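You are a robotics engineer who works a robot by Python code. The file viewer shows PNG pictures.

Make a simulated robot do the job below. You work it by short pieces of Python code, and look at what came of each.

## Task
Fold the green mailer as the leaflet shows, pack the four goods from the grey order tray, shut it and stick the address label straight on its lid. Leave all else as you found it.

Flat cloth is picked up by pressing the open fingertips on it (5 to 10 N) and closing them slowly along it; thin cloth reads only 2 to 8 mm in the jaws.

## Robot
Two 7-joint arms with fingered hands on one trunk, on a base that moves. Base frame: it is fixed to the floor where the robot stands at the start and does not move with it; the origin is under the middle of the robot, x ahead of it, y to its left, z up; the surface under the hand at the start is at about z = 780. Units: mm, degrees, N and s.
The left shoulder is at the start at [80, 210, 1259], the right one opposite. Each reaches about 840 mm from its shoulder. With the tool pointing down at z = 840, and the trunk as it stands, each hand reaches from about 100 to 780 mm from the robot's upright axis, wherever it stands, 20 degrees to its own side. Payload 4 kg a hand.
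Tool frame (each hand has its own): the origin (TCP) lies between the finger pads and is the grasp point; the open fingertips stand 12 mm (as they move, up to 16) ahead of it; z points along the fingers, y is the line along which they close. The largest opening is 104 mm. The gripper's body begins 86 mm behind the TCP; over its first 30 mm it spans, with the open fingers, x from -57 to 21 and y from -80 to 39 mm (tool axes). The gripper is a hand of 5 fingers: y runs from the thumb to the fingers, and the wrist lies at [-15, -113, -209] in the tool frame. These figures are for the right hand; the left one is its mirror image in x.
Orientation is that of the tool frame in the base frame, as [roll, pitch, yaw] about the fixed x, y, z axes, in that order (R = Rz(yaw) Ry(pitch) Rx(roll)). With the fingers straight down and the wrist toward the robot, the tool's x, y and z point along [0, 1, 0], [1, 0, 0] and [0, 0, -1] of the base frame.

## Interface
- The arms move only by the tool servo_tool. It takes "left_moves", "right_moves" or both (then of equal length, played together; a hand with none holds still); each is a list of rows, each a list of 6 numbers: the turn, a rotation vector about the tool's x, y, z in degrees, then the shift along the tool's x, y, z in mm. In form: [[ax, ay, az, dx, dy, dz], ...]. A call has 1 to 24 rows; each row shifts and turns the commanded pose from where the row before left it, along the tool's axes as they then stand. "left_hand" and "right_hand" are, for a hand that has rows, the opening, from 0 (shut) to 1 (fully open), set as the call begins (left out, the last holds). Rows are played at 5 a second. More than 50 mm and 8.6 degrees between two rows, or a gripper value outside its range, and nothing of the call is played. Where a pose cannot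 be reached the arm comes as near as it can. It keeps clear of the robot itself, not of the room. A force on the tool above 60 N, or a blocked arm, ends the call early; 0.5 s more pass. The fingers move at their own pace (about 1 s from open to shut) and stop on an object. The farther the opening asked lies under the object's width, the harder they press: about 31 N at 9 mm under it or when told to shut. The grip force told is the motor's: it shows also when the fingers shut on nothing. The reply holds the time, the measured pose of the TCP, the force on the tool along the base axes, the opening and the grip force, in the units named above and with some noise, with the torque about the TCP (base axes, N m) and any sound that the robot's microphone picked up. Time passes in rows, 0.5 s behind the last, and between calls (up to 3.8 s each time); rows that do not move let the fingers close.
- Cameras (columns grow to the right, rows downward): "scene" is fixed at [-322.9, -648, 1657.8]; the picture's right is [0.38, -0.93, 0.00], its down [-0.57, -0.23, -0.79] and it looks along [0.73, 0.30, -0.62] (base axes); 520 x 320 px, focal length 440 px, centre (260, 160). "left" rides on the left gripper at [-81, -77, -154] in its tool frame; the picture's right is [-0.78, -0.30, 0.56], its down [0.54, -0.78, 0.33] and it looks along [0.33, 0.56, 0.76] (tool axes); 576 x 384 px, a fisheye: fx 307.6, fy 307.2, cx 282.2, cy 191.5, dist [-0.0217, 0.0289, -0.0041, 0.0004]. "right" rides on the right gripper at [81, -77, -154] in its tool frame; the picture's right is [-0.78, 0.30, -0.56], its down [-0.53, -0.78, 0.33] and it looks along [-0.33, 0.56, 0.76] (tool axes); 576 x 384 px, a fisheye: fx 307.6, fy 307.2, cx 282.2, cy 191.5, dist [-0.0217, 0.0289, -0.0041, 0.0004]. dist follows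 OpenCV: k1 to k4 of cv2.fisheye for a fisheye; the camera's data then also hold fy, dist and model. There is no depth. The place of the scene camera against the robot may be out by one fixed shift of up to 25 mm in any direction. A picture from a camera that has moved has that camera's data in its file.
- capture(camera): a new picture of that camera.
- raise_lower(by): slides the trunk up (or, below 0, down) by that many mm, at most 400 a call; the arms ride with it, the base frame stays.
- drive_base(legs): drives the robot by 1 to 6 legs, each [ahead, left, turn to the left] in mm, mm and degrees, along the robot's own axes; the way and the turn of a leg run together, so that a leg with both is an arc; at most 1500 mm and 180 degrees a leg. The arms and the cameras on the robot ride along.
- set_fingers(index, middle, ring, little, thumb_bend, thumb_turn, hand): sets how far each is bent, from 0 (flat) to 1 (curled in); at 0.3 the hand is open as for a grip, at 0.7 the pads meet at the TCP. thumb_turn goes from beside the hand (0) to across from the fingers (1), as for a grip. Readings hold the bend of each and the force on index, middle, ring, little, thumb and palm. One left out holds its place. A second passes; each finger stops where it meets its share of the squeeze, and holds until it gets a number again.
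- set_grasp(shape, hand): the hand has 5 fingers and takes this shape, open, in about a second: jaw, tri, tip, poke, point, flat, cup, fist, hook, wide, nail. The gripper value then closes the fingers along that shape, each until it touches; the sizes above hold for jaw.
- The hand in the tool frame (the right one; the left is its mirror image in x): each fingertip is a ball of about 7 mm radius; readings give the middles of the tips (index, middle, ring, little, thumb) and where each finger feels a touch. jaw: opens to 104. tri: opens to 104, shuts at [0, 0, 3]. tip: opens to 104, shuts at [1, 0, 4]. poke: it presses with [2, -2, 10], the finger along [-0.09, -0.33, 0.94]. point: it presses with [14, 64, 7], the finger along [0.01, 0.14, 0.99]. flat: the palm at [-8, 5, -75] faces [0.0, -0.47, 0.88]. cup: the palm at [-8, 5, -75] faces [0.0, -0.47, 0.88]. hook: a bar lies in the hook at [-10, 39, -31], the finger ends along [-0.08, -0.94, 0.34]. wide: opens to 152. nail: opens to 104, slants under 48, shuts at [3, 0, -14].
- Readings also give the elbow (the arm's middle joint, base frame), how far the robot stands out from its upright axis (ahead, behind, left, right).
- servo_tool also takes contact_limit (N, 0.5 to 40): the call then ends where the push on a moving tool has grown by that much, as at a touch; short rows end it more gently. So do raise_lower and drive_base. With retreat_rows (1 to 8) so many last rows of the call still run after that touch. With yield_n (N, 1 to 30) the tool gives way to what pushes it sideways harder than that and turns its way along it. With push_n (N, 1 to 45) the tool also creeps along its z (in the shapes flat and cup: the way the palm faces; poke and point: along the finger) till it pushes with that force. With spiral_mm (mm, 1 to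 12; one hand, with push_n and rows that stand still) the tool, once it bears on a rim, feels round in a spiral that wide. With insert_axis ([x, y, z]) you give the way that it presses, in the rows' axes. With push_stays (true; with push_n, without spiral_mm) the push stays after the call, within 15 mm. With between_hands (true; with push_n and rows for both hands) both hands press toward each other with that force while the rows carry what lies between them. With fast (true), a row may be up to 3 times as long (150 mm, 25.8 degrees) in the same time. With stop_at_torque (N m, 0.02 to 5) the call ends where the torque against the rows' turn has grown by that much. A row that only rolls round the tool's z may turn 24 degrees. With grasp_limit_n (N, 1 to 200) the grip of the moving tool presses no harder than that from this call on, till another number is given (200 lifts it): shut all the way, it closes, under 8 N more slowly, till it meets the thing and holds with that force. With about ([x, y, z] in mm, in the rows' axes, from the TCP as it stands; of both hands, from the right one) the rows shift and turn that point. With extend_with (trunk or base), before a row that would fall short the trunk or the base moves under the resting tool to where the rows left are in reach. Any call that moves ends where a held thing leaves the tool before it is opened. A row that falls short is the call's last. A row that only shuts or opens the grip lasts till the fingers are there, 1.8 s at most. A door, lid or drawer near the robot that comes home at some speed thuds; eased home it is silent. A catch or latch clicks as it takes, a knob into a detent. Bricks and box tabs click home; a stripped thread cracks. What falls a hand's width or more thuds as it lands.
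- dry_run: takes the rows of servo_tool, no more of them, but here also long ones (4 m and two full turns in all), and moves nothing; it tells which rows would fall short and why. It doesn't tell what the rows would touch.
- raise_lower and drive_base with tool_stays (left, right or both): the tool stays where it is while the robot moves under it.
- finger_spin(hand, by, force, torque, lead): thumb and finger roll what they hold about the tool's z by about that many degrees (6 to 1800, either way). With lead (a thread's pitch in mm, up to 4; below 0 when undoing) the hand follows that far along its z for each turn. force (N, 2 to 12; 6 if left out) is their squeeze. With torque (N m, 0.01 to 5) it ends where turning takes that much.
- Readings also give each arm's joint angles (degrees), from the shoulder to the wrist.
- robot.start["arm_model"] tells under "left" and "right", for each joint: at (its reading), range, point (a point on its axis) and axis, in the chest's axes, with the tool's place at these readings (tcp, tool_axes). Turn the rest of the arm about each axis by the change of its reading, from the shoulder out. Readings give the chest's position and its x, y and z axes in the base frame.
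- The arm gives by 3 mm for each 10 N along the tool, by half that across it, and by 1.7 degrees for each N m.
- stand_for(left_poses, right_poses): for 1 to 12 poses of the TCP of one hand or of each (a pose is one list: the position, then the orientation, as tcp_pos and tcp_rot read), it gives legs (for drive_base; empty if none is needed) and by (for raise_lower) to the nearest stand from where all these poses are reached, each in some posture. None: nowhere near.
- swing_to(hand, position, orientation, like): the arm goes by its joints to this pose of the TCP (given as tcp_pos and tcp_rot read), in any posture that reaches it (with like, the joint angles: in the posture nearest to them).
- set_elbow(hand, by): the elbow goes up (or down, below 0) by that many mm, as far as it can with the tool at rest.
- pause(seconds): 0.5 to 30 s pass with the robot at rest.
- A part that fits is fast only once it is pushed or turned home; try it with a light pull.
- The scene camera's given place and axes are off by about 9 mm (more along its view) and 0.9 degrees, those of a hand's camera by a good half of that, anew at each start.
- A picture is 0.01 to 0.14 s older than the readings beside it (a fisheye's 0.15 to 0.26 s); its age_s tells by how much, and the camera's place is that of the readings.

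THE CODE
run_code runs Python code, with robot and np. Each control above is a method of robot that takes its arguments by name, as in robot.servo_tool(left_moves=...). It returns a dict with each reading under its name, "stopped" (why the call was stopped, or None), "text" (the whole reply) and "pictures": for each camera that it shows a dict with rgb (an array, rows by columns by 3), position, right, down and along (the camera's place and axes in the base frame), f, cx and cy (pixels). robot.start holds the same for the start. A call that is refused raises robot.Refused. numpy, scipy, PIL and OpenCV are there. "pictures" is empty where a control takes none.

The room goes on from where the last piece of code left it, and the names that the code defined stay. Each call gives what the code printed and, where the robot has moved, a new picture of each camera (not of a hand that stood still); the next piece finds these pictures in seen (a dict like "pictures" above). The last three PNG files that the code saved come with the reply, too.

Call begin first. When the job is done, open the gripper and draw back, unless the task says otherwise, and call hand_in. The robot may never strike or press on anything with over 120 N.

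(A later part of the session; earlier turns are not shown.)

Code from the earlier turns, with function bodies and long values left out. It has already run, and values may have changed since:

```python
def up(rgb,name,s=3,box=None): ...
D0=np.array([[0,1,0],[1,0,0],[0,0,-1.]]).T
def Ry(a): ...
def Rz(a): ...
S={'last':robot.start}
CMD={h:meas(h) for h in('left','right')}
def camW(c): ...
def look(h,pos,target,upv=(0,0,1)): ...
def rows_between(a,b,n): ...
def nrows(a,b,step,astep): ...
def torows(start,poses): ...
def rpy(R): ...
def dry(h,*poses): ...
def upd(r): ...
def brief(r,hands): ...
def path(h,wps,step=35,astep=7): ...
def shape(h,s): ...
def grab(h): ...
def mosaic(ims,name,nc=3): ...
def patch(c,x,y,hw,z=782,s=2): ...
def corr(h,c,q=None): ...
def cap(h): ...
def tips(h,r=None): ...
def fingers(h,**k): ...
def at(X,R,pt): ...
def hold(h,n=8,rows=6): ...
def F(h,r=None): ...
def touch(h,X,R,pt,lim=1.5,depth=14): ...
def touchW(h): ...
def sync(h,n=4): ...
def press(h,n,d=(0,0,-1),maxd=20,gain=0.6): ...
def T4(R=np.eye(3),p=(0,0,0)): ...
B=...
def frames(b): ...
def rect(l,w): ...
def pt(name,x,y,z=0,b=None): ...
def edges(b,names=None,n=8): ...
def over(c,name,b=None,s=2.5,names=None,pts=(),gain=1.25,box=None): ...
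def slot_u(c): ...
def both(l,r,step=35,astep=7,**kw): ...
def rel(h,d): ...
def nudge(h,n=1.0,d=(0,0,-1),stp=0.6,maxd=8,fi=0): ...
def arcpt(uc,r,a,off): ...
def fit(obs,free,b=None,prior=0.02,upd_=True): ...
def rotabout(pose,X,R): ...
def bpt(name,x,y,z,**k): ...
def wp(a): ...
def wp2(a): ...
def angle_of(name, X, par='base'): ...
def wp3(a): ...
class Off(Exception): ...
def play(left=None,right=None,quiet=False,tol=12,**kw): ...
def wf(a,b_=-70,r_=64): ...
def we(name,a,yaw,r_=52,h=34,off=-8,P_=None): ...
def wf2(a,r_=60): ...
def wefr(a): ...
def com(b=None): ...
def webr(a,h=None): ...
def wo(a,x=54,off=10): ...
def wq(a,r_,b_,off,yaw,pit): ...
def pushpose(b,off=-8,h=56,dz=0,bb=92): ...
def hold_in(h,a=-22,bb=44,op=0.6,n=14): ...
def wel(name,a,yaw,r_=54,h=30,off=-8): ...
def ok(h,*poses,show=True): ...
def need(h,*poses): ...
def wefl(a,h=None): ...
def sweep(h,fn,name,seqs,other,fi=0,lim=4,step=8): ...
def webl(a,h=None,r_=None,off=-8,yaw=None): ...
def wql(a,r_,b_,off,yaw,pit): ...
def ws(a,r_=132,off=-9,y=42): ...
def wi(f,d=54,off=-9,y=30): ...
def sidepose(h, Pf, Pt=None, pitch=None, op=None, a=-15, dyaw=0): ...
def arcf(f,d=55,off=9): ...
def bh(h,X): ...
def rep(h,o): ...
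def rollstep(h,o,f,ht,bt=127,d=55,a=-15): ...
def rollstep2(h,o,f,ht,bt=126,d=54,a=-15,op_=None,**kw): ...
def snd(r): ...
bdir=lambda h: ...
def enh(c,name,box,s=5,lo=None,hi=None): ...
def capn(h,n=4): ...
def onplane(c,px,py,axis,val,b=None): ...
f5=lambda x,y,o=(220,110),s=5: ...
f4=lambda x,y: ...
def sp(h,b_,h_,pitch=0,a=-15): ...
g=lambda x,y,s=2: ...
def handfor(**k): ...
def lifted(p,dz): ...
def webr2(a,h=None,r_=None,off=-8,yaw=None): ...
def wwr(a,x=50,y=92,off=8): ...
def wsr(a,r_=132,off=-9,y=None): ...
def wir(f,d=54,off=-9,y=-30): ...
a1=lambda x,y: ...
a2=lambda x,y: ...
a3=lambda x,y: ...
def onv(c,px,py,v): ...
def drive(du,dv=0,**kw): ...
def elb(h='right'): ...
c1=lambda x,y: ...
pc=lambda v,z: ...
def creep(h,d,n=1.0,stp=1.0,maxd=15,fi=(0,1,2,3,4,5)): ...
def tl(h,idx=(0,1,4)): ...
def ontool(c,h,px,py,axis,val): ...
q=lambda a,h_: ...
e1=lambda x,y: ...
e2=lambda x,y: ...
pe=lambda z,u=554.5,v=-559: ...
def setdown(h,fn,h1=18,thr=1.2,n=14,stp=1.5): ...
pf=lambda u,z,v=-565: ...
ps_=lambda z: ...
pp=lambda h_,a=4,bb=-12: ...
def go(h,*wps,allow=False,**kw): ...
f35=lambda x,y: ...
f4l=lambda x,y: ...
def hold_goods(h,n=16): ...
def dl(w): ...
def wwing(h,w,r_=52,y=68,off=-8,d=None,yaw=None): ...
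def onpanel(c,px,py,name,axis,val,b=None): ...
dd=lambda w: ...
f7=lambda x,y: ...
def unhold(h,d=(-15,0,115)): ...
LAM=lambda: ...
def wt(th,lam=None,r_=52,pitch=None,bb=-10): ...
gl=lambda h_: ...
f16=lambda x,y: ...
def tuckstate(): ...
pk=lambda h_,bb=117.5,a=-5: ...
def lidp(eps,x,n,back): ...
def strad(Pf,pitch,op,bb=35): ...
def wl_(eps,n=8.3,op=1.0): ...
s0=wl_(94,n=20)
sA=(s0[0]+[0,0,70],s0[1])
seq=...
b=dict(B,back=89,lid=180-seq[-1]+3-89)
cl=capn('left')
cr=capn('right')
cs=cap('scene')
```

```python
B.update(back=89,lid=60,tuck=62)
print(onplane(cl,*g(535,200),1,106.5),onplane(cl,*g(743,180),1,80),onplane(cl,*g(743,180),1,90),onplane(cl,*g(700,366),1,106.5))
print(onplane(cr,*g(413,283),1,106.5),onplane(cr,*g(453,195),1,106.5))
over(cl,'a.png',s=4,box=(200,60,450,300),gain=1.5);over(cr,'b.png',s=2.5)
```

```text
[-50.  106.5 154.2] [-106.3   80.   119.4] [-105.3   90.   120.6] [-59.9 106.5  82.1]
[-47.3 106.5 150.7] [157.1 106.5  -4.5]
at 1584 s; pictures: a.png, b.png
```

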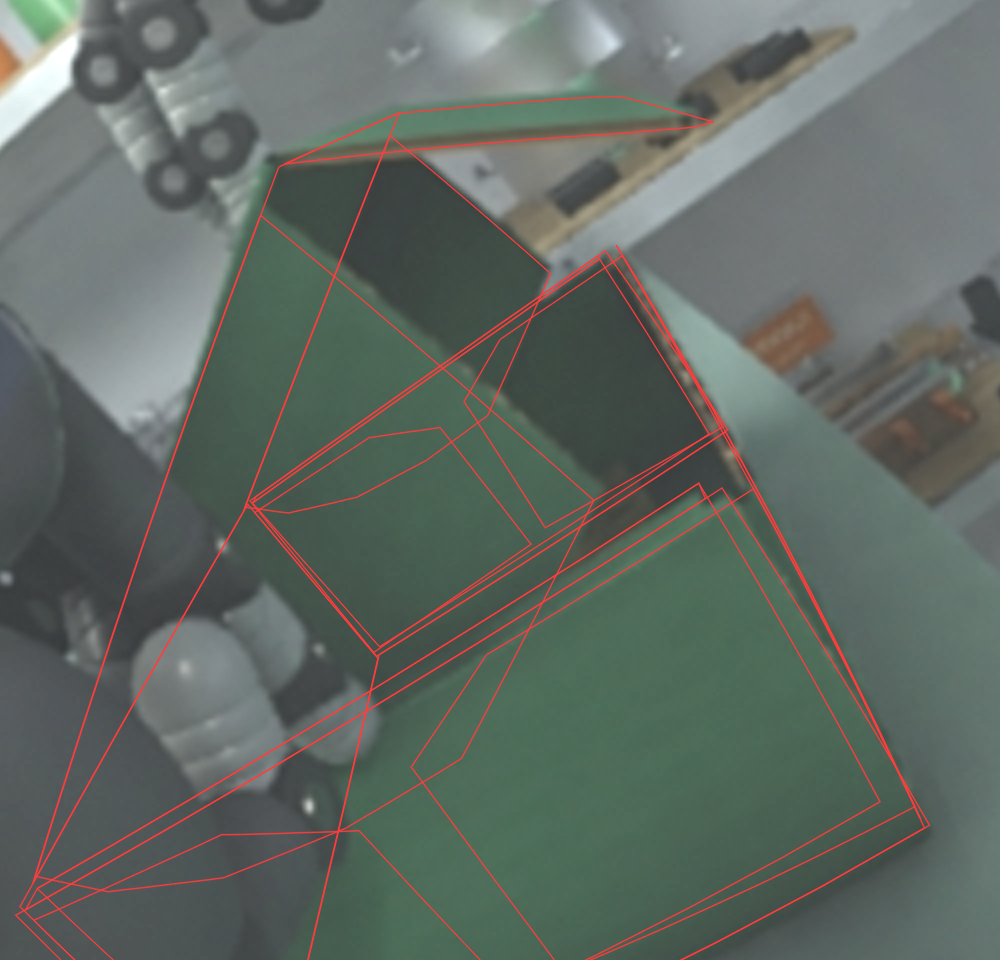

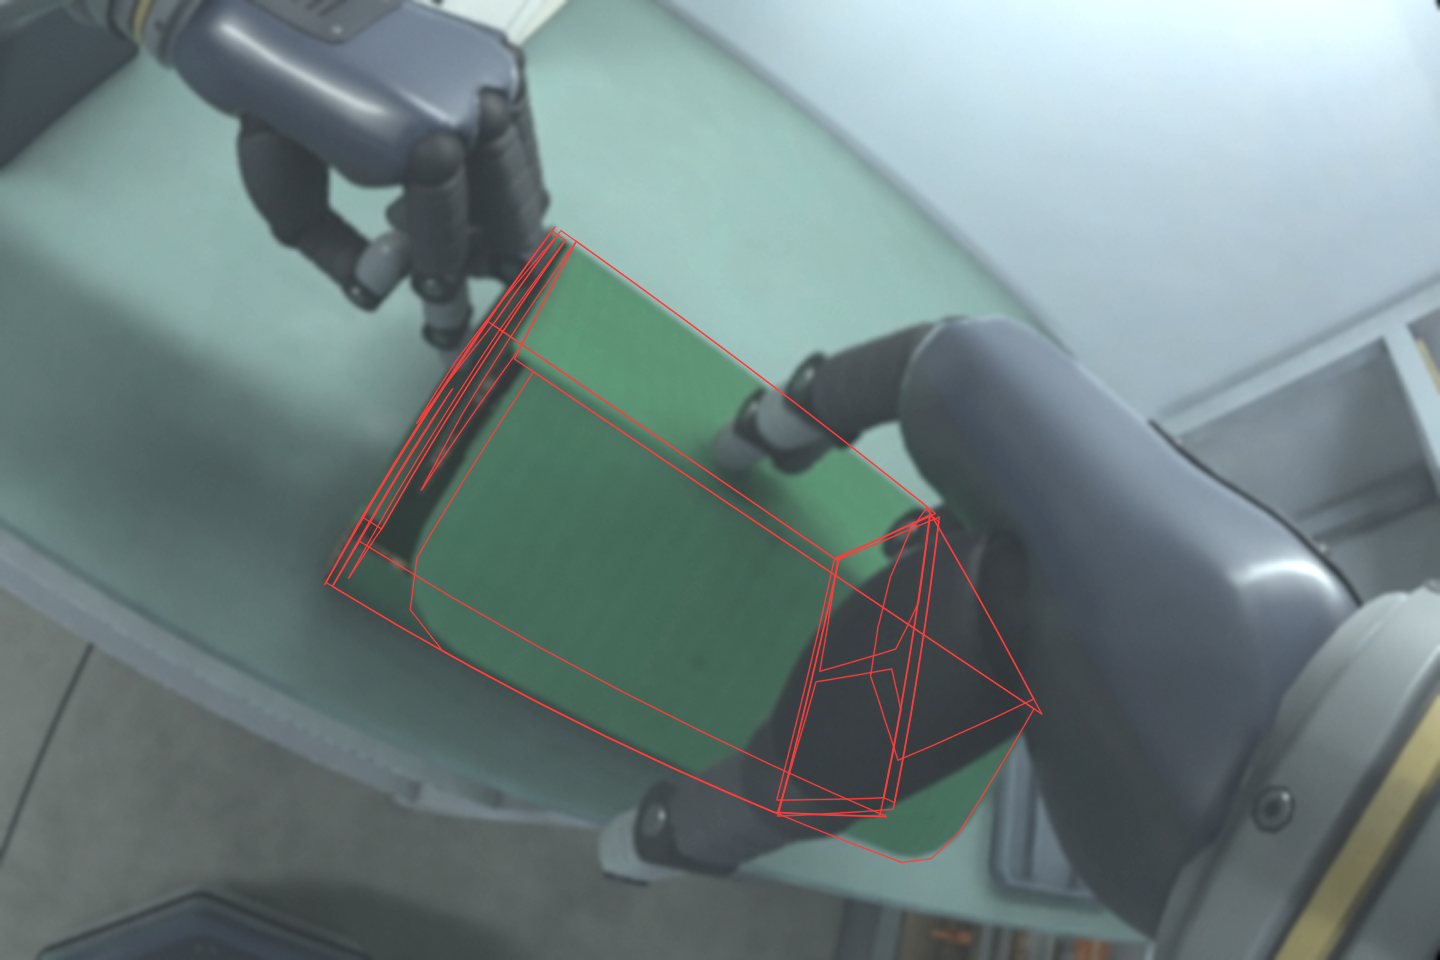

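```python
print(S['last']['text'])
def thumbc(eps,phi,r,back,off=8.3):
    p=np.radians(phi)
    return lidp(eps,149+r*np.cos(p)+off*np.sin(p),-r*np.sin(p)+off*np.cos(p),back)
def strad2(eps,phi,r,back,xf=127,nf=8.3,off=8.3):
    Pf=lidp(eps,xf,nf,back);Pt=thumbc(eps,phi,r,back,off);d=Pf-Pt
    L=np.linalg.norm(d);pitch=-np.degrees(np.arctan2(d[1],d[0]));op=(L-14)/104
    return Pf,Pt,pitch,op
for e,ph,bk in((34,62,89),(34,80,86),(34,100,83),(28,100,83),(22,95,83)):
    Pf,Pt,pi_,op=strad2(e,ph,42,bk);print(e,ph,Pf.round(1),Pt.round(1),round(pi_,1),round(op,2));ok('right',strad(Pf,pi_,op))
```

```text
t: 1583.7
left_tcp_pos: [450.3, -237.1, 862.6]
left_tcp_rot: [139.0, -0.3, -23.4]
left_wrist_force: [0.8, 2.9, 17.6]
left_mean force: [1.0, 3.59, 17.47]
left_torque: [-0.14, 0.1, 0.0]
left_gripper_width: 0.1
left_finger_force: 0.1
left_shape: poke
left_bend: [0.68, 0.93, 0.95, 0.96, 1.0, 1.0]
left_finger forces: [18.1, 0.0, 0.0, 0.0, 0.0, 0.0]
left_fingertips: [[-2.6, 3.5, 4.0], [10.3, -3.6, -47.0], [24.8, -6.8, -55.4], [37.3, -7.9, -62.9], [-6.2, -3.8, -40.4]]
left_touch: [[-3.1, 5.0, 8.7], -, -, -, -]
left_joint angles: [35.6, 58.7, -61.1, 46.4, 126.5, -89.2, -93.6]
left_elbow: [281.0, 96.1, 949.3]
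right_tcp_pos: [343.2, -291.1, 938.0]
right_tcp_rot: [178.0, 0.1, 66.5]
right_wrist_force: [0.6, -0.6, 0.7]
right_mean force: [0.43, -0.31, 0.93]
right_torque: [-0.01, -0.05, -0.02]
right_gripper_width: 95.1
right_finger_force: 0.1
right_shape: tri
right_bend: [0.36, 0.3, 0.95, 0.96, 0.34, 0.97]
right_finger forces: [0.9, 0.0, 0.1, 0.0, 0.1, 0.0]
right_fingertips: [[8.3, 51.3, 5.5], [-9.0, 58.9, 3.9], [-24.6, -6.7, -54.6], [-36.8, -8.0, -61.9], [0.3, -58.9, 0.6]]
right_touch: [[7.5, 48.3, 8.9], -, -, -, -]
right_joint angles: [8.1, 84.8, -79.8, 101.7, 47.0, -102.6, 88.0]
right_elbow: [158.0, -544.8, 1084.7]
trunk travel left (down, up): [-490.0, 350.0]
robot x, y, heading: [-100.1, -161.5, -19.6]
stands out: [613.0, 270.0, 445.0, 329.0]
chest position: [-99.6, -162.8, 1115.2]
chest axes: [[0.942, -0.3356, -0.0012], [0.3356, 0.942, -0.001], [0.0015, 0.0005, 1.0]]
34 62 [-23.3 153.9] [-87.2 146.9] -6.2 0.48
every row is in reach
34 80 [-19.3 153.7] [-77.4 134.7] -18.2 0.45
every row is in reach
34 100 [-15.4 153.3] [-62.9 123.8] -31.9 0.4
every row is in reach
28 100 [-23.  142.4] [-67.2 108. ] -37.9 0.4
every row is in reach
22 95 [-29.4 130.7] [-73.1  93.5] -40.4 0.42
every row is in reach
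at 1586 s; pictures: scene
```

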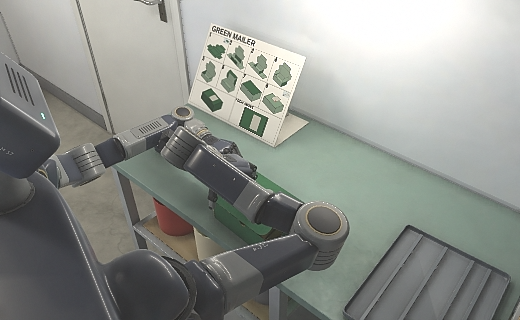

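```python
Pf=lidp(34,126,8.3,89)
for op,pi_ in((0.88,-2),(0.77,-2),(0.67,-3),(0.58,-4)):
    X=strad(Pf,pi_,op)
    r=play(right=[X,X],right_hand=op,quiet=True)
    print(op,[bh('right',x) for x in tips('right')[[0,1,4]]],r['right_finger forces'],r['right_gripper_width'],r['stopped'])
rep('right','left')
cl=capn('left',2);over(cl,'a.png',s=4,box=(200,40,450,260),gain=1.5,names=['lid','tuck','front'],pts=tips('right')[[0,1,4]])
```

```text
0.88 [[-19.5, -42.4, 152.3], [-19.0, -25.3, 153.0], [-126.6, -34.6, 149.8]] [0.3, 0.4, 0.0, 0.1, 0.1, 0.1] 90.9 None
0.77 [[-20.0, -43.3, 152.4], [-21.1, -25.3, 152.0], [-109.4, -35.2, 148.8]] [0.7, 0.5, 0.0, 0.0, 0.1, 0.0] 80.1 None
0.67 [[-20.8, -41.3, 151.8], [-20.8, -24.1, 151.6], [-100.3, -34.0, 147.5]] [0.6, 0.5, 0.0, 0.0, 0.0, 0.0] 68.7 None
0.58 [[-21.0, -43.6, 153.6], [-20.7, -25.5, 153.6], [-96.3, -35.2, 149.3]] [0.3, 0.7, 0.0, 0.0, 0.0, 0.0] 60.8 None
 ff [0.1, 0.7, 0.1, 0.1, 0.0, 0.0] w 60.8 touch [None, [-21.5, -27.7, 146.2], None, None, None] F [ 0.2 -0.2  0.8] [ 0.9  4.1 16.6]
at 1592 s; pictures: scene, right, a.png
```

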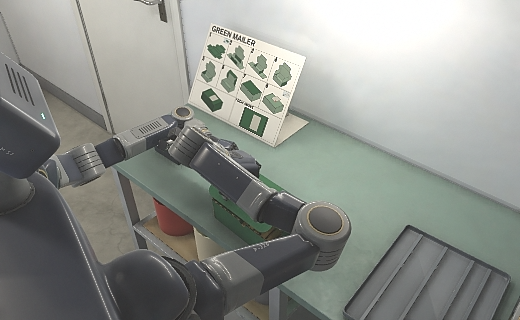

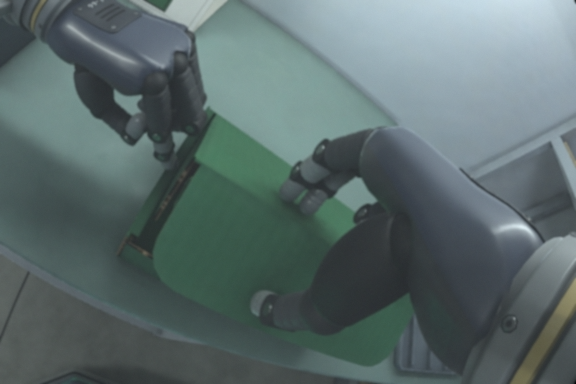

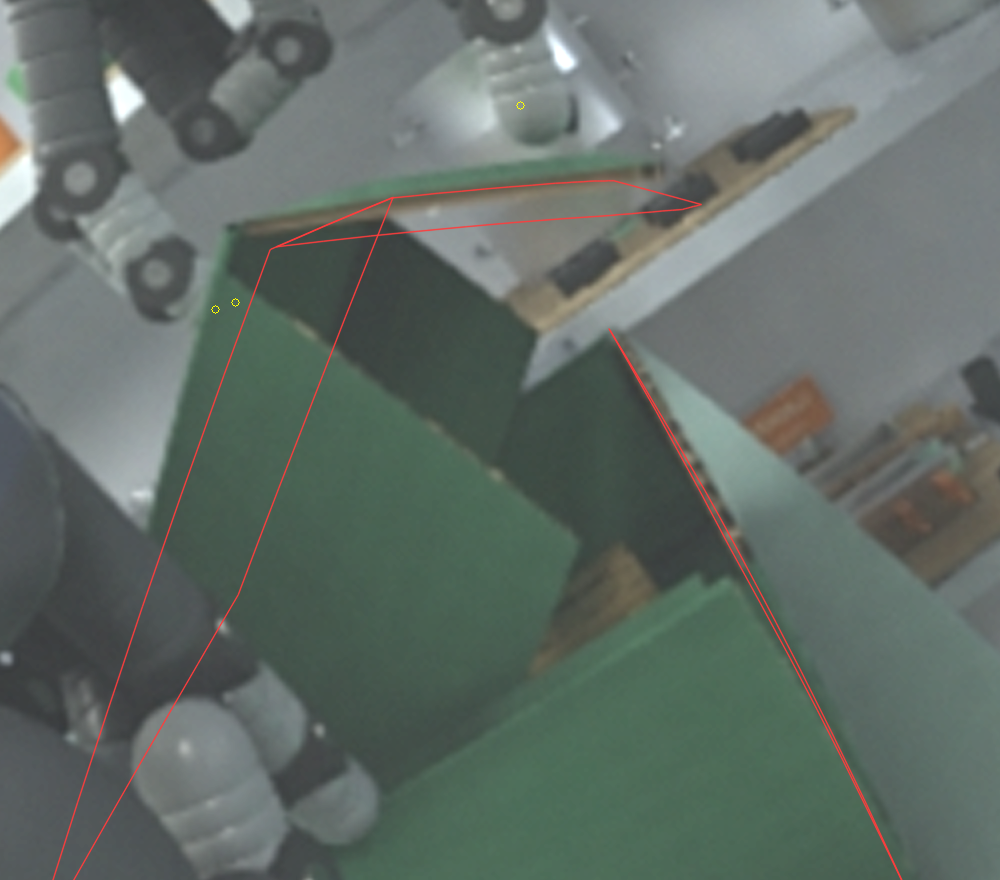

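```python
print(onplane(cl,*f5(231,229,(200,40),4),1,106.5),onplane(cl,*f5(660,170,(200,40),4),1,85))
def stepT(e,ph,bk,r_=44,**k):
    Pf,Pt,pi_,op=strad2(e,ph,r_,bk,**k);X=strad(Pf,pi_,op)
    return Pf,Pt,pi_,op,X
def show(box=(200,40,450,260)):
    global cl
    cl=capn('left',2);over(cl,'a.png',s=4,box=box,gain=1.5,names=['front'],pts=tips('right')[[0,1,4]])
for e,ph,bk in((33,62,89),(33,66,88),(33,71,87)):
    Pf,Pt,pi_,op,X=stepT(e,ph,bk,xf=126)
    r=go('right',X,step=4,astep=2,right_hand=op,quiet=True)
    print(e,ph,Pf.round(1),Pt.round(1),round(pi_,1),round(op,2),[bh('right',x) for x in tips('right')[[0,1,4]]],r['right_finger forces'],r['right_gripper_width'],F('right'))
rep('right','left');show()
```

```text
[-47.6 106.5 158.9] [-107.1   85.   125.9]
33 62 [-23.8 151.6] [-90.1 143.1] -7.3 0.51 [[-23.1, -44.1, 151.8], [-22.1, -26.8, 150.8], [-89.8, -35.3, 143.1]] [0.3, 0.3, 0.0, 0.0, 0.1, 0.1] 51.8 [ 0.6  0.6 -0.8]
33 66 [-22.5 151.5] [-87.7 140.1] -9.9 0.5 [[-21.2, -42.8, 151.8], [-20.2, -25.5, 150.9], [-88.6, -33.5, 140.8]] [0.2, 0.0, 0.0, 0.0, 1.3, 0.0] 52.2 [-0.8 -0.7  0.8]
33 71 [-21.2 151.5] [-84.8 136.5] -13.3 0.49 [[-21.1, -43.8, 151.8], [-20.9, -25.9, 152.4], [-85.0, -34.0, 138.5]] [0.0, 0.0, 0.0, 0.0, 1.8, 0.0] 51.5 [-1.3 -0.8  1.2]
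 ff [0.0, 0.0, 0.1, 0.1, 1.8, 0.0] w 51.4 touch [None, None, None, None, [-81.9, -32.8, 133.3]] F [-0.7 -0.5  2. ] [ 0.8  3.4 17.5]
at 1596 s; pictures: scene, right, a.png
```

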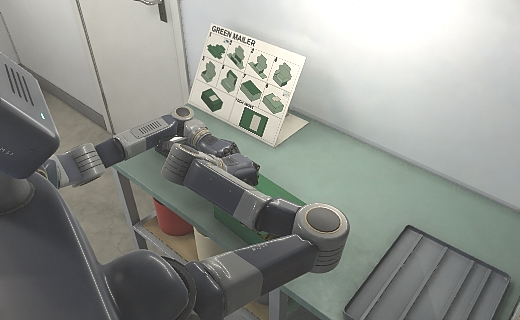

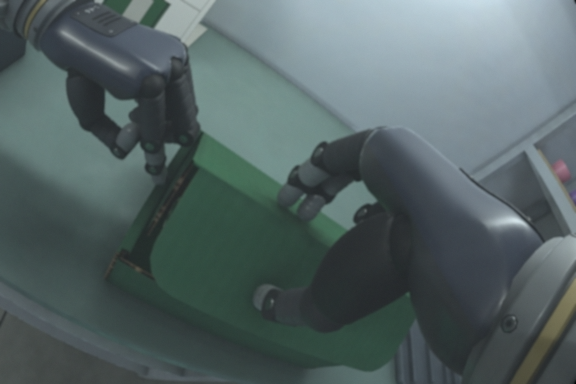

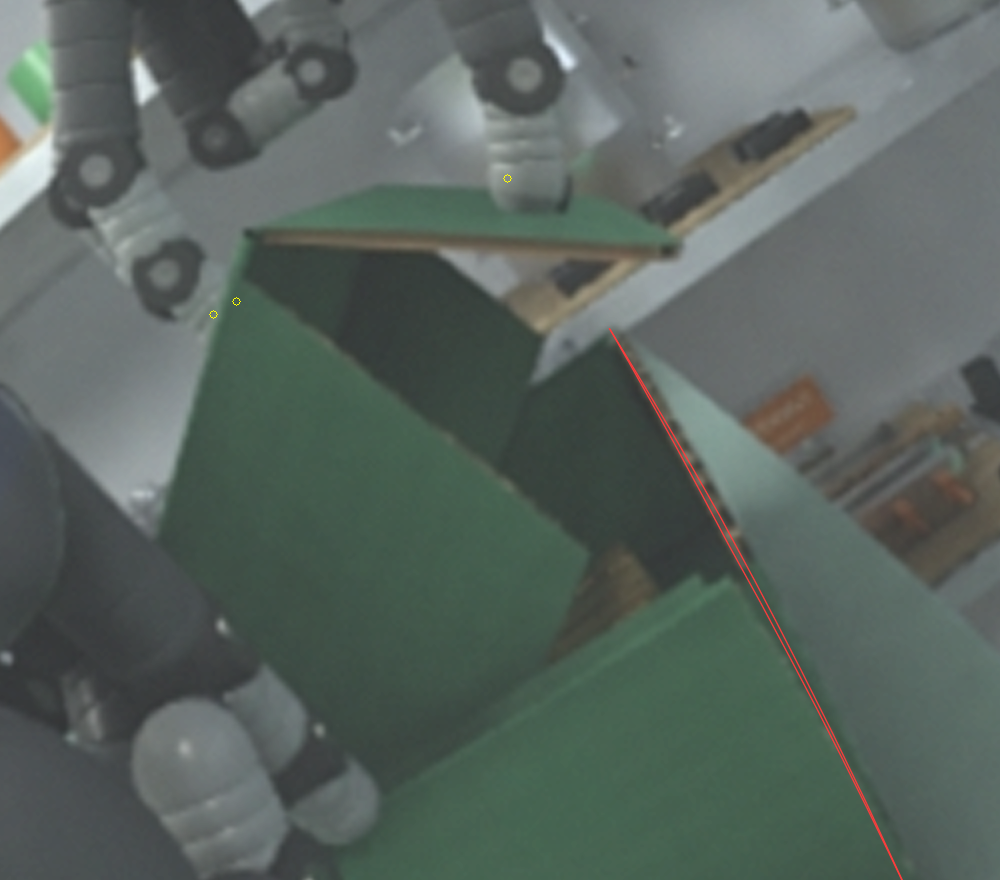

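```python
print(onplane(cl,*f5(250,234,(200,40),4),1,106.5),onplane(cl,*f5(678,251,(200,40),4),1,85))
for e,ph,bk in((33,77,86.5),(33,83,86),(32,89,85)):
    Pf,Pt,pi_,op,X=stepT(e,ph,bk,xf=126)
    r=go('right',X,step=4,astep=2,right_hand=op,quiet=True)
    print(e,ph,Pf.round(1),Pt.round(1),round(pi_,1),round(op,2),[bh('right',x) for x in tips('right')[[0,1,4]]],r['right_finger forces'],r['right_gripper_width'],F('right'))
rep('right','left');show()
```

```text
[-49.4 106.5 156.4] [-101.5   85.   113. ]
33 77 [-20.5 151.4] [-81.7 132.4] -17.3 0.48 [[-21.3, -44.4, 151.5], [-20.3, -25.9, 150.5], [-83.7, -34.6, 132.5]] [0.0, 0.0, 0.1, 0.1, 2.6, 0.1] 50.7 [-1.3  0.6  2.4]
33 83 [-19.9 151.4] [-78.3 128.6] -21.3 0.47 [[-19.2, -42.6, 150.7], [-18.2, -25.3, 151.7], [-79.9, -34.5, 128.5]] [0.0, 0.1, 0.0, 0.0, 3.2, 0.1] 49.0 [-3.7 -0.3  1.6]
32 89 [-19.8 149.5] [-74.7 122.3] -26.4 0.45 [[-19.2, -42.8, 148.7], [-19.2, -24.9, 149.3], [-76.6, -34.9, 121.4]] [0.1, 0.1, 0.0, 0.2, 3.7, 0.0] 47.1 [-3.   0.1  2.8]
 ff [0.1, 0.1, 0.0, 0.0, 3.6, 0.0] w 47.3 touch [None, None, None, None, [-70.5, -34.1, 118.5]] F [-2.1 -0.   1.4] [ 0.   3.9 18. ]
at 1599 s; pictures: scene, right, a.png
```

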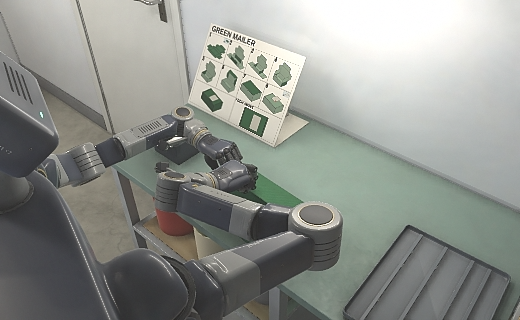

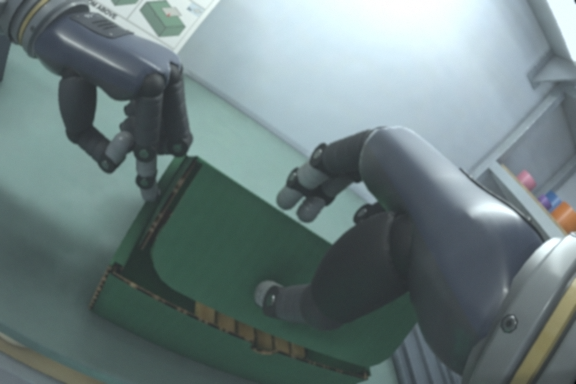

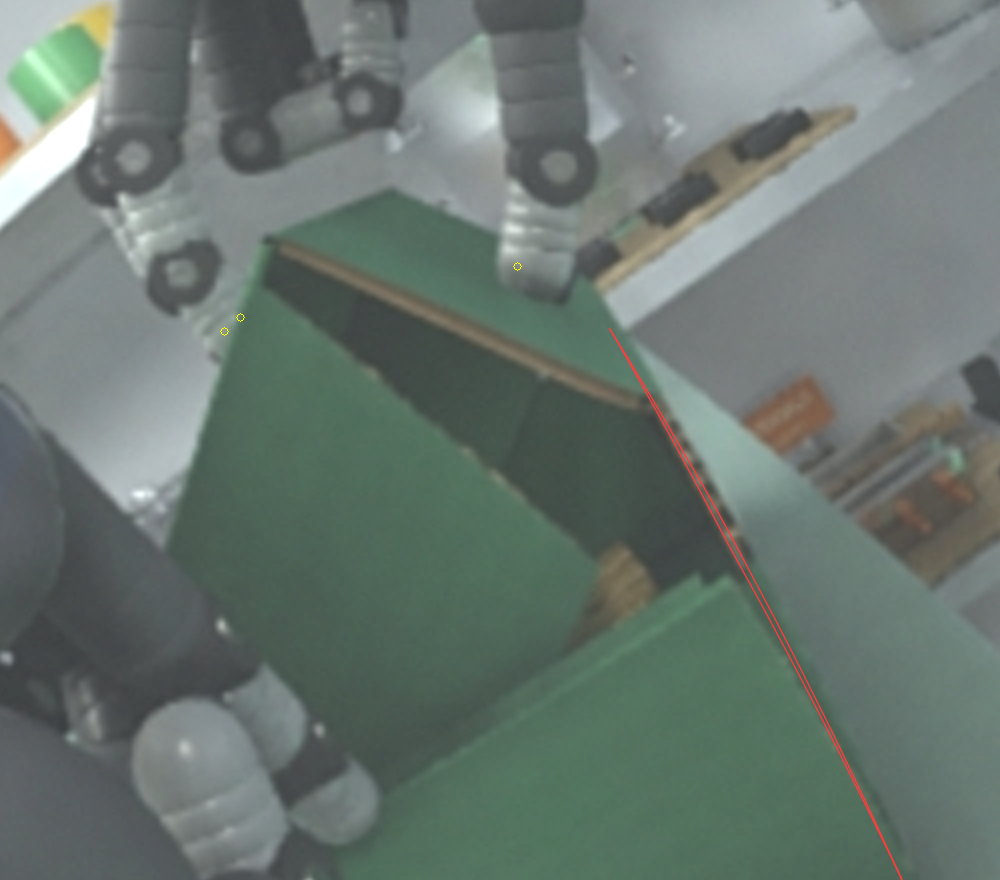

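```python
print(onplane(cl,*f5(270,241,(200,40),4),1,106.5),onplane(cl,*f5(650,400,(200,40),4),1,85))
for e,ph,bk in((31,94,84.5),(30,99,84)):
    Pf,Pt,pi_,op,X=stepT(e,ph,bk,xf=126)
    r=go('right',X,step=4,astep=2,right_hand=op,quiet=True)
    print(e,ph,Pf.round(1),Pt.round(1),round(pi_,1),round(op,2),[bh('right',x) for x in tips('right')[[0,1,4]]],r['right_finger forces'],r['right_gripper_width'],F('right'))
rep('right','left');show()
cr=capn('right',2);over(cr,'b.png',s=3,gain=1.7,b=False,box=(60,120,460,384))
```

```text
[-51.2 106.5 153.7] [-82.9  85.   94.6]
31 94 [-20.4 147.7] [-71.8 117. ] -30.9 0.44 [[-19.5, -44.2, 147.7], [-20.3, -26.2, 147.1], [-73.7, -35.3, 117.7]] [0.0, 0.0, 0.1, 0.0, 3.8, 0.0] 45.4 [-2.9  0.2  2.1]
30 99 [-21.  145.8] [-68.6 112. ] -35.4 0.43 [[-20.7, -43.9, 145.1], [-20.4, -24.7, 144.5], [-69.4, -34.0, 111.8]] [0.1, 0.0, 0.1, 0.0, 3.5, 0.0] 44.6 [-4.1  0.2  2.2]
 ff [0.0, 0.0, 0.0, 0.0, 3.5, 0.0] w 43.4 touch [None, None, None, None, [-63.9, -35.1, 109.4]] F [-3.2  0.6  2.1] [ 0.8  3.5 16.9]
at 1602 s; pictures: scene, right, a.png, b.png
```

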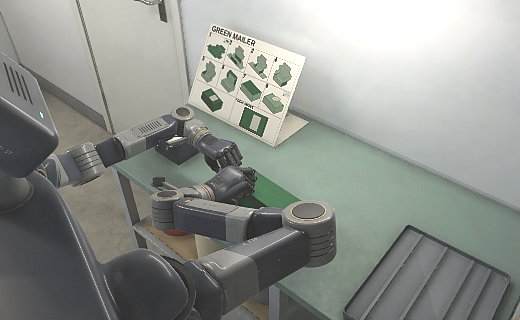

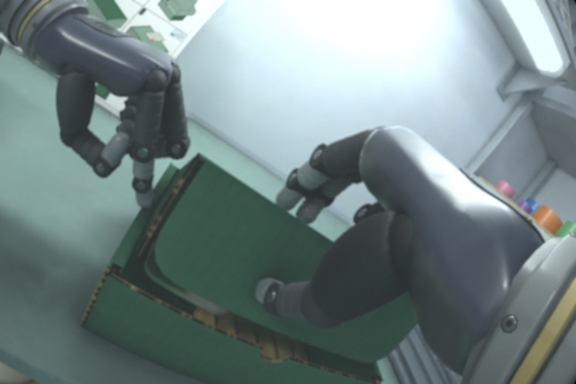

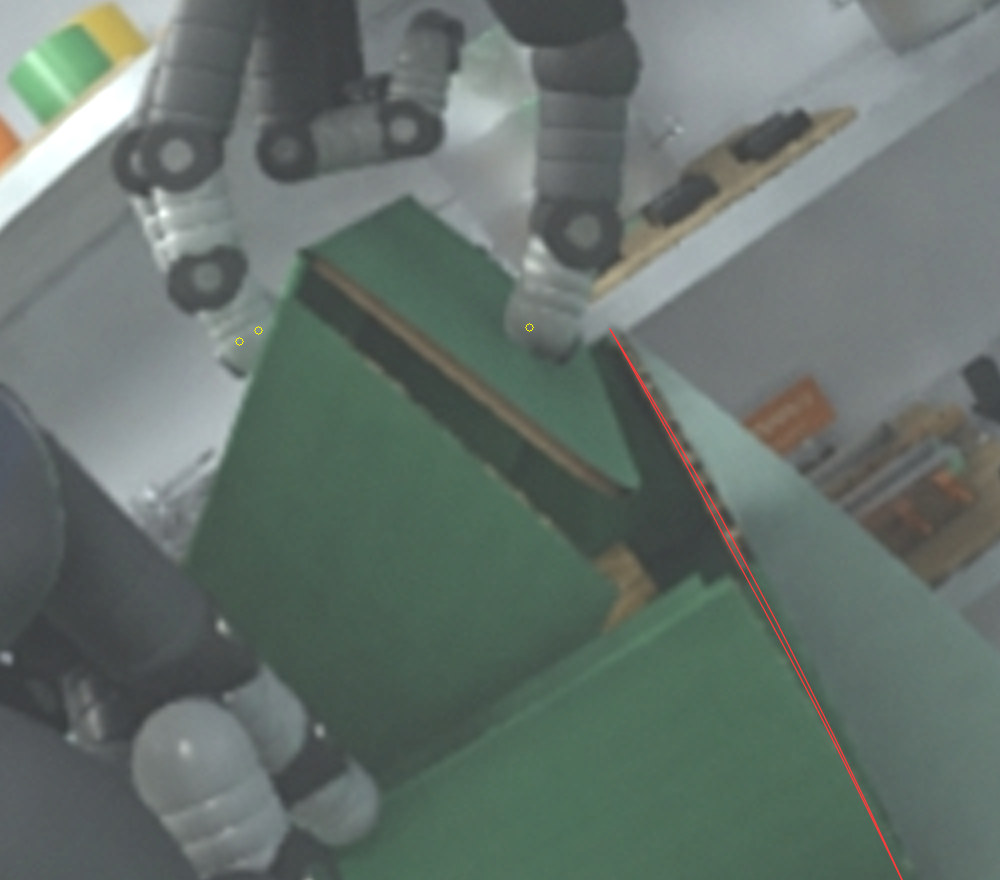

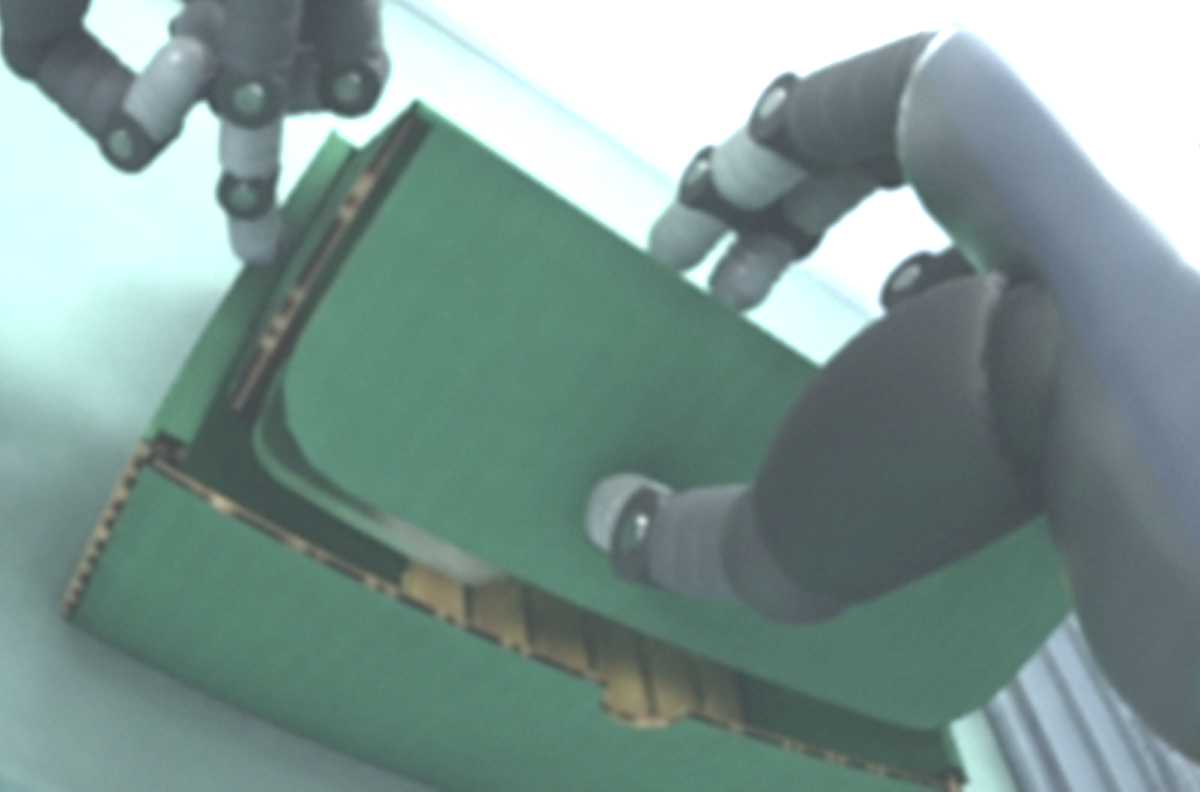

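```python
print(onplane(cl,*f5(303,252,(200,40),4),1,106.5),onplane(cl,*f5(632,492,(200,40),4),1,85))
for e,ph,bk in((27,99,84),(24,98.5,84),(21.5,98,84)):
    Pf,Pt,pi_,op,X=stepT(e,ph,bk,xf=126)
    if pi_<-40:   # keep the hand's pitch, follow with the thumb
        pi_=-40
    X=at(pt('base',Pt[0],35,Pt[1]),Rz(B['yaw'])@Ry(pi_)@D0,[0,-(7+52*0.43),3.5])
    need('right',X)
    r=go('right',X,step=4,astep=2,quiet=True)
    print(e,ph,Pf.round(1),Pt.round(1),round(pi_,1),round(op,2),[bh('right',x) for x in tips('right')[[0,1,4]]],r['right_finger forces'],r['right_gripper_width'],F('right'))
rep('right','left');show()
cr=capn('right',2);over(cr,'b.png',s=3,gain=1.7,b=False,box=(60,120,460,384))
```

```text
[-54.2 106.5 149.2] [-71.1  85.   82.9]
every row is in reach
27 99 [-24.6 140.2] [-70.3 103.9] -38.4 0.43 [[-23.7, -44.5, 141.6], [-23.3, -25.3, 141.1], [-71.5, -34.0, 104.6]] [0.0, 0.1, 0.0, 0.0, 3.5, 0.0] 45.0 [-3.6  0.   1.9]
every row is in reach
24 98.5 [-27.8 134.4] [-71.9  96. ] -40 0.43 [[-27.4, -44.7, 135.4], [-27.0, -25.5, 134.9], [-74.3, -35.6, 96.0]] [0.0, 0.0, 0.0, 0.1, 3.4, 0.0] 44.2 [-3.4  1.2  1.4]
every row is in reach
21.5 98 [-30.2 129.5] [-73.   89.3] -40 0.43 [[-27.3, -43.9, 128.2], [-26.9, -24.7, 127.7], [-73.3, -33.8, 90.5]] [0.1, 0.0, 0.0, 0.0, 3.0, 0.0] 45.4 [-2.8  0.1  1.4]
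 ff [0.0, 0.0, 0.0, 0.0, 3.1, 0.0] w 44.0 touch [None, None, None, None, [-67.4, -33.9, 89.0]] F [-3.1  0.5  0.7] [-0.   4.2 16.9]
at 1605 s; pictures: scene, right, a.png, b.png
```

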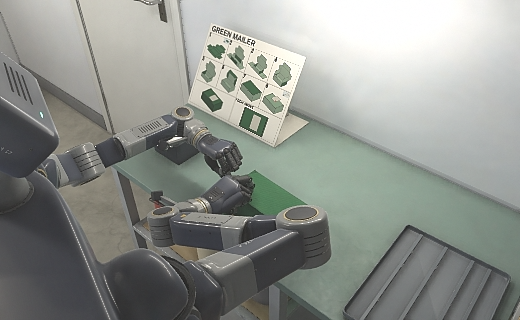

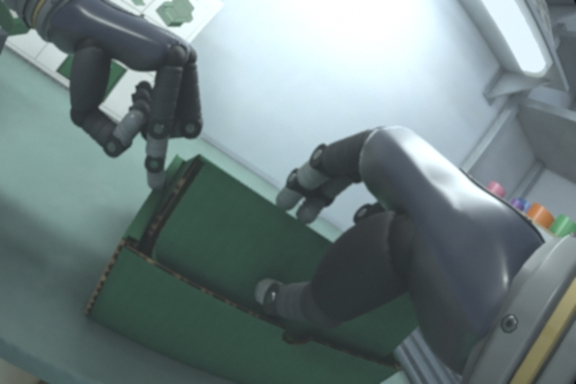

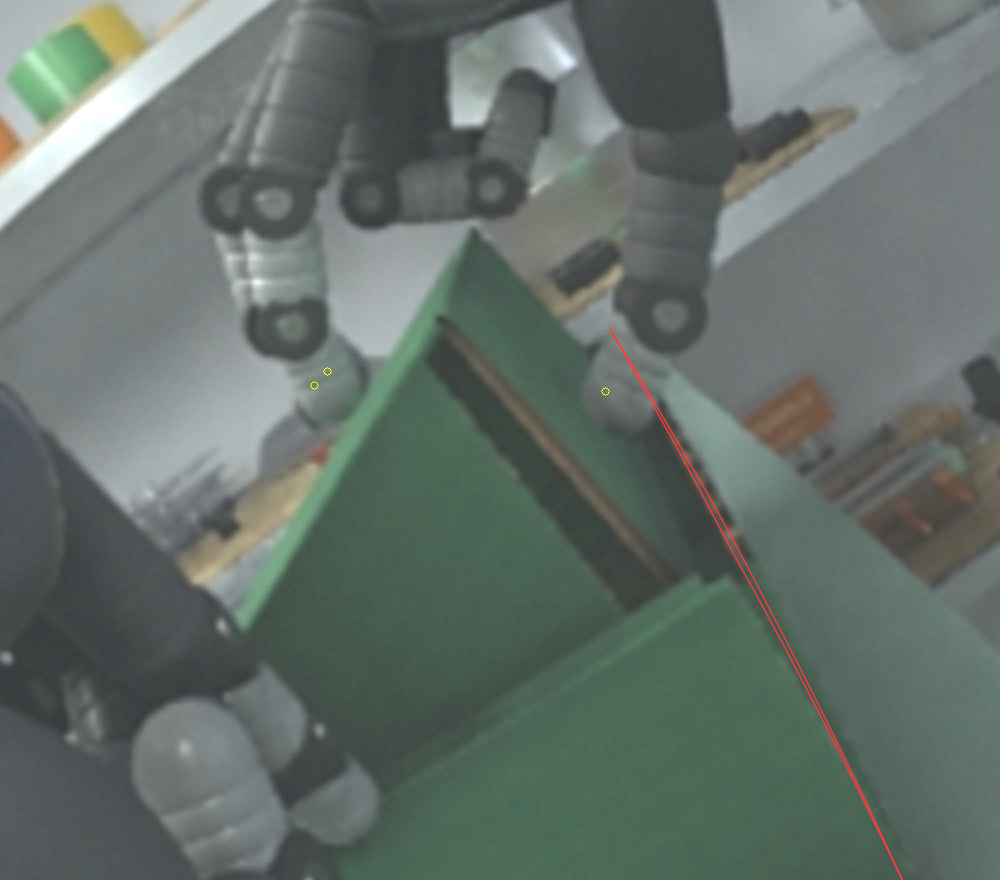

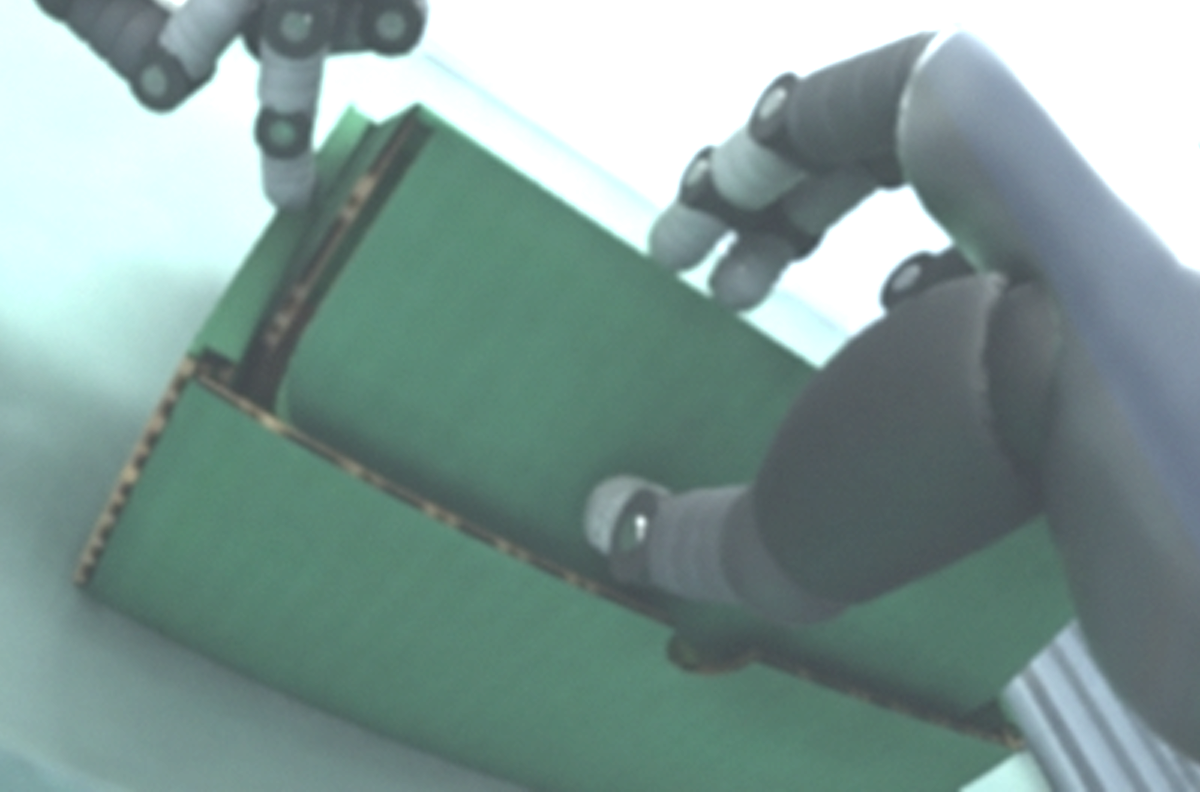

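```python
print(onplane(cl,*f5(441,318,(200,40),4),1,106.5))
Pf=np.array([-31.5,125.5])
r=go('right',strad(Pf,-34,0.43),strad(Pf,-15,0.43),step=4,astep=2.5,quiet=True,allow=True)
print([bh('right',x) for x in tips('right')[[0,1,4]]]);rep('right','left');show()
cr=capn('right',2);over(cr,'b.png',s=3,gain=1.7,b=False,box=(60,120,460,384))
```

```text
[-64.7 106.5 128.5]
[[-31.6, -42.5, 125.4], [-29.6, -26.0, 125.3], [-88.0, -34.7, 111.1]]
 ff [0.1, 0.9, 0.0, 0.1, 0.0, 0.0] w 44.4 touch [None, [-30.4, -28.5, 117.2], None, None, None] F [1.5 0.1 1.2] [-0.5  3.  16.6]
at 1608 s; pictures: scene, right, a.png, b.png
```

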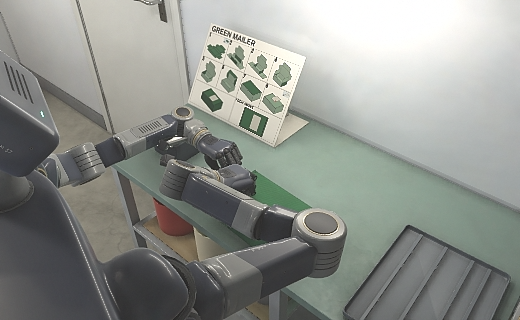

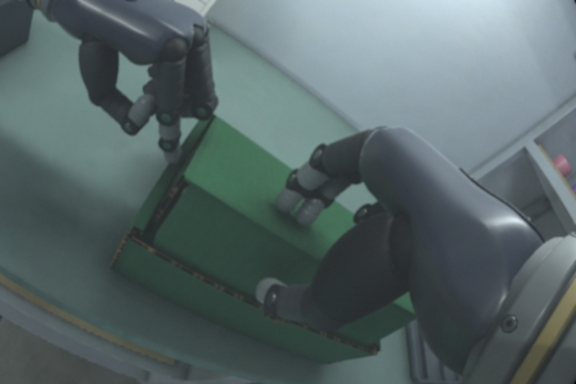

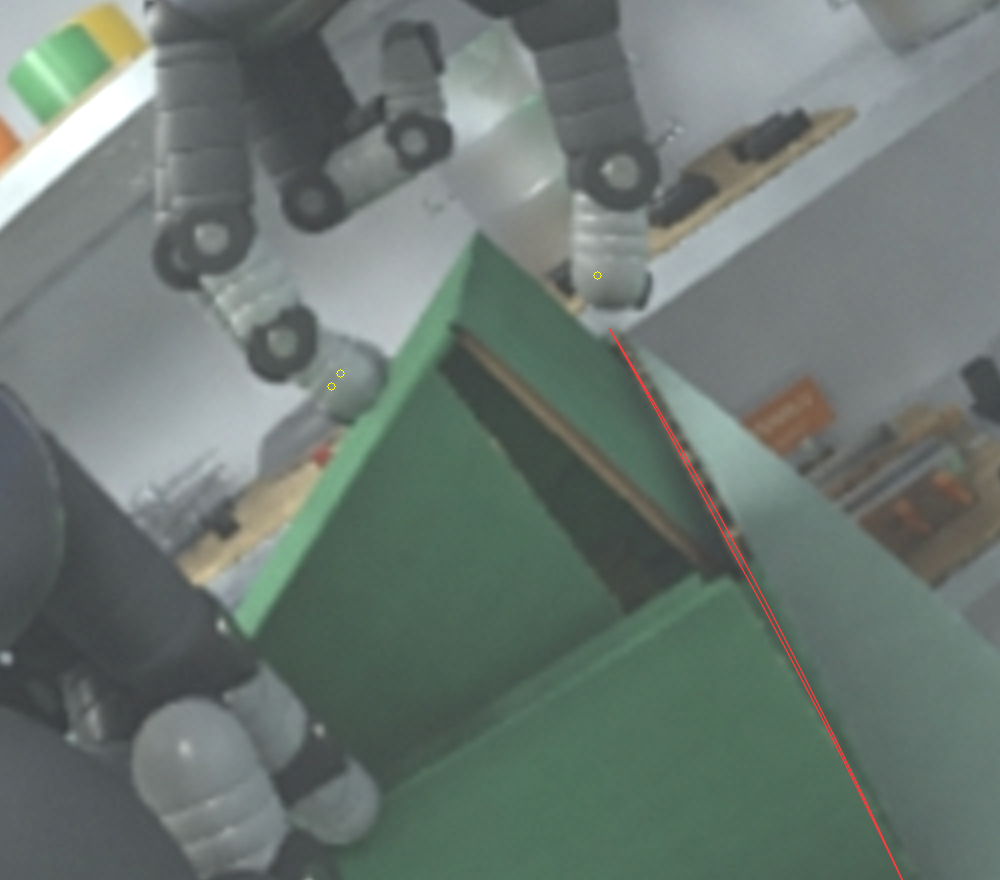

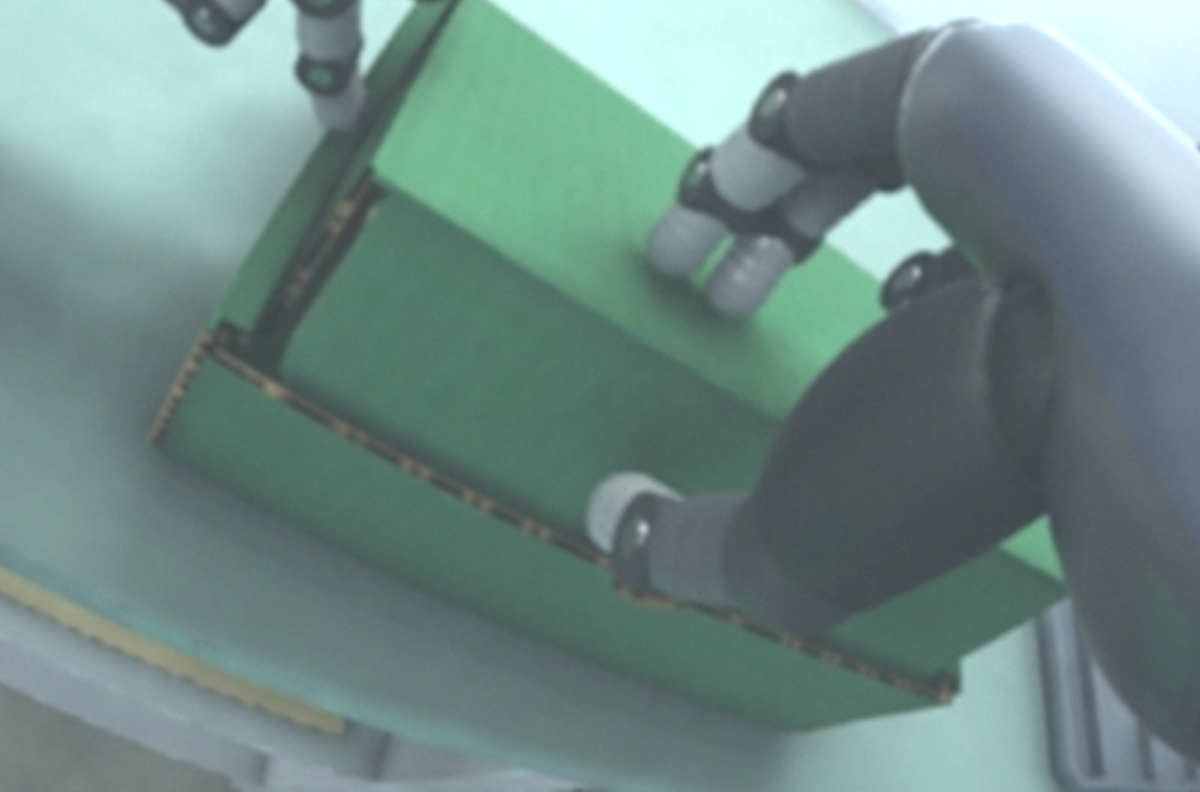

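```python
for e,pi_ in((17,-8),(14,-2),(11,0),(8,0),(5,0),(3,0)):
    Pf=lidp(e,118,8.3,89.5)
    r=go('right',strad(Pf,pi_,0.43),step=4,astep=3,quiet=True,allow=True)
    print(e,Pf.round(1),[bh('right',x) for x in tips('right')[[0,1,4]]],r['right_finger forces'],F('right'),snd(r))
    if F('right')[2]>9: break
rep('right','left');show()
cr=capn('right',2);over(cr,'b.png',s=3,gain=1.7,b=False,box=(60,120,460,384))
```

```text
17 [-33.8 118.4] [[-33.1, -42.4, 118.0], [-32.5, -24.7, 117.8], [-92.3, -33.4, 111.0]] [0.0, 1.3, 0.1, 0.0, 0.0, 0.0] [ 0.9 -0.   0.3] None
14 [-35.8 112.6] [[-34.7, -42.5, 113.0], [-33.6, -25.3, 112.6], [-94.3, -33.4, 112.2]] [0.1, 1.8, 0.1, 0.1, 0.1, 0.0] [ 0.7 -0.4  1.6] None
11 [-37.6 106.7] [[-37.4, -42.3, 107.1], [-36.3, -25.1, 106.7], [-96.9, -33.3, 108.1]] [0.0, 1.9, 0.0, 0.0, 0.1, 0.1] [0.8 1.  2.7] None
8 [-39.  100.6] [[-38.9, -41.7, 99.9], [-38.7, -25.3, 100.0], [-98.5, -32.7, 101.0]] [0.0, 1.4, 0.0, 0.1, 0.0, 0.0] [0.5 0.3 1.7] None
5 [-40.2  94.5] [[-38.8, -41.8, 94.5], [-38.5, -25.4, 94.6], [-98.4, -32.8, 95.6]] [0.1, 1.6, 0.0, 0.0, 0.1, 0.0] [ 1.1 -1.4  0.2] None
3 [-40.7  90.5] [[-40.1, -43.0, 90.5], [-40.0, -26.2, 89.9], [-99.7, -34.0, 91.6]] [0.4, 1.1, 0.0, 0.0, 0.0, 0.0] [-0.6  1.2  1.2] None
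 ff [0.8, 0.6, 0.0, 0.0, 0.1, 0.0] w 44.6 touch [[-40.5, -47.9, 82.9], [-40.8, -21.1, 81.7], None, None, None] F [0.3 0.2 0.4] [ 0.8  4.2 17.2]
at 1614 s; pictures: scene, right, a.png, b.png
```

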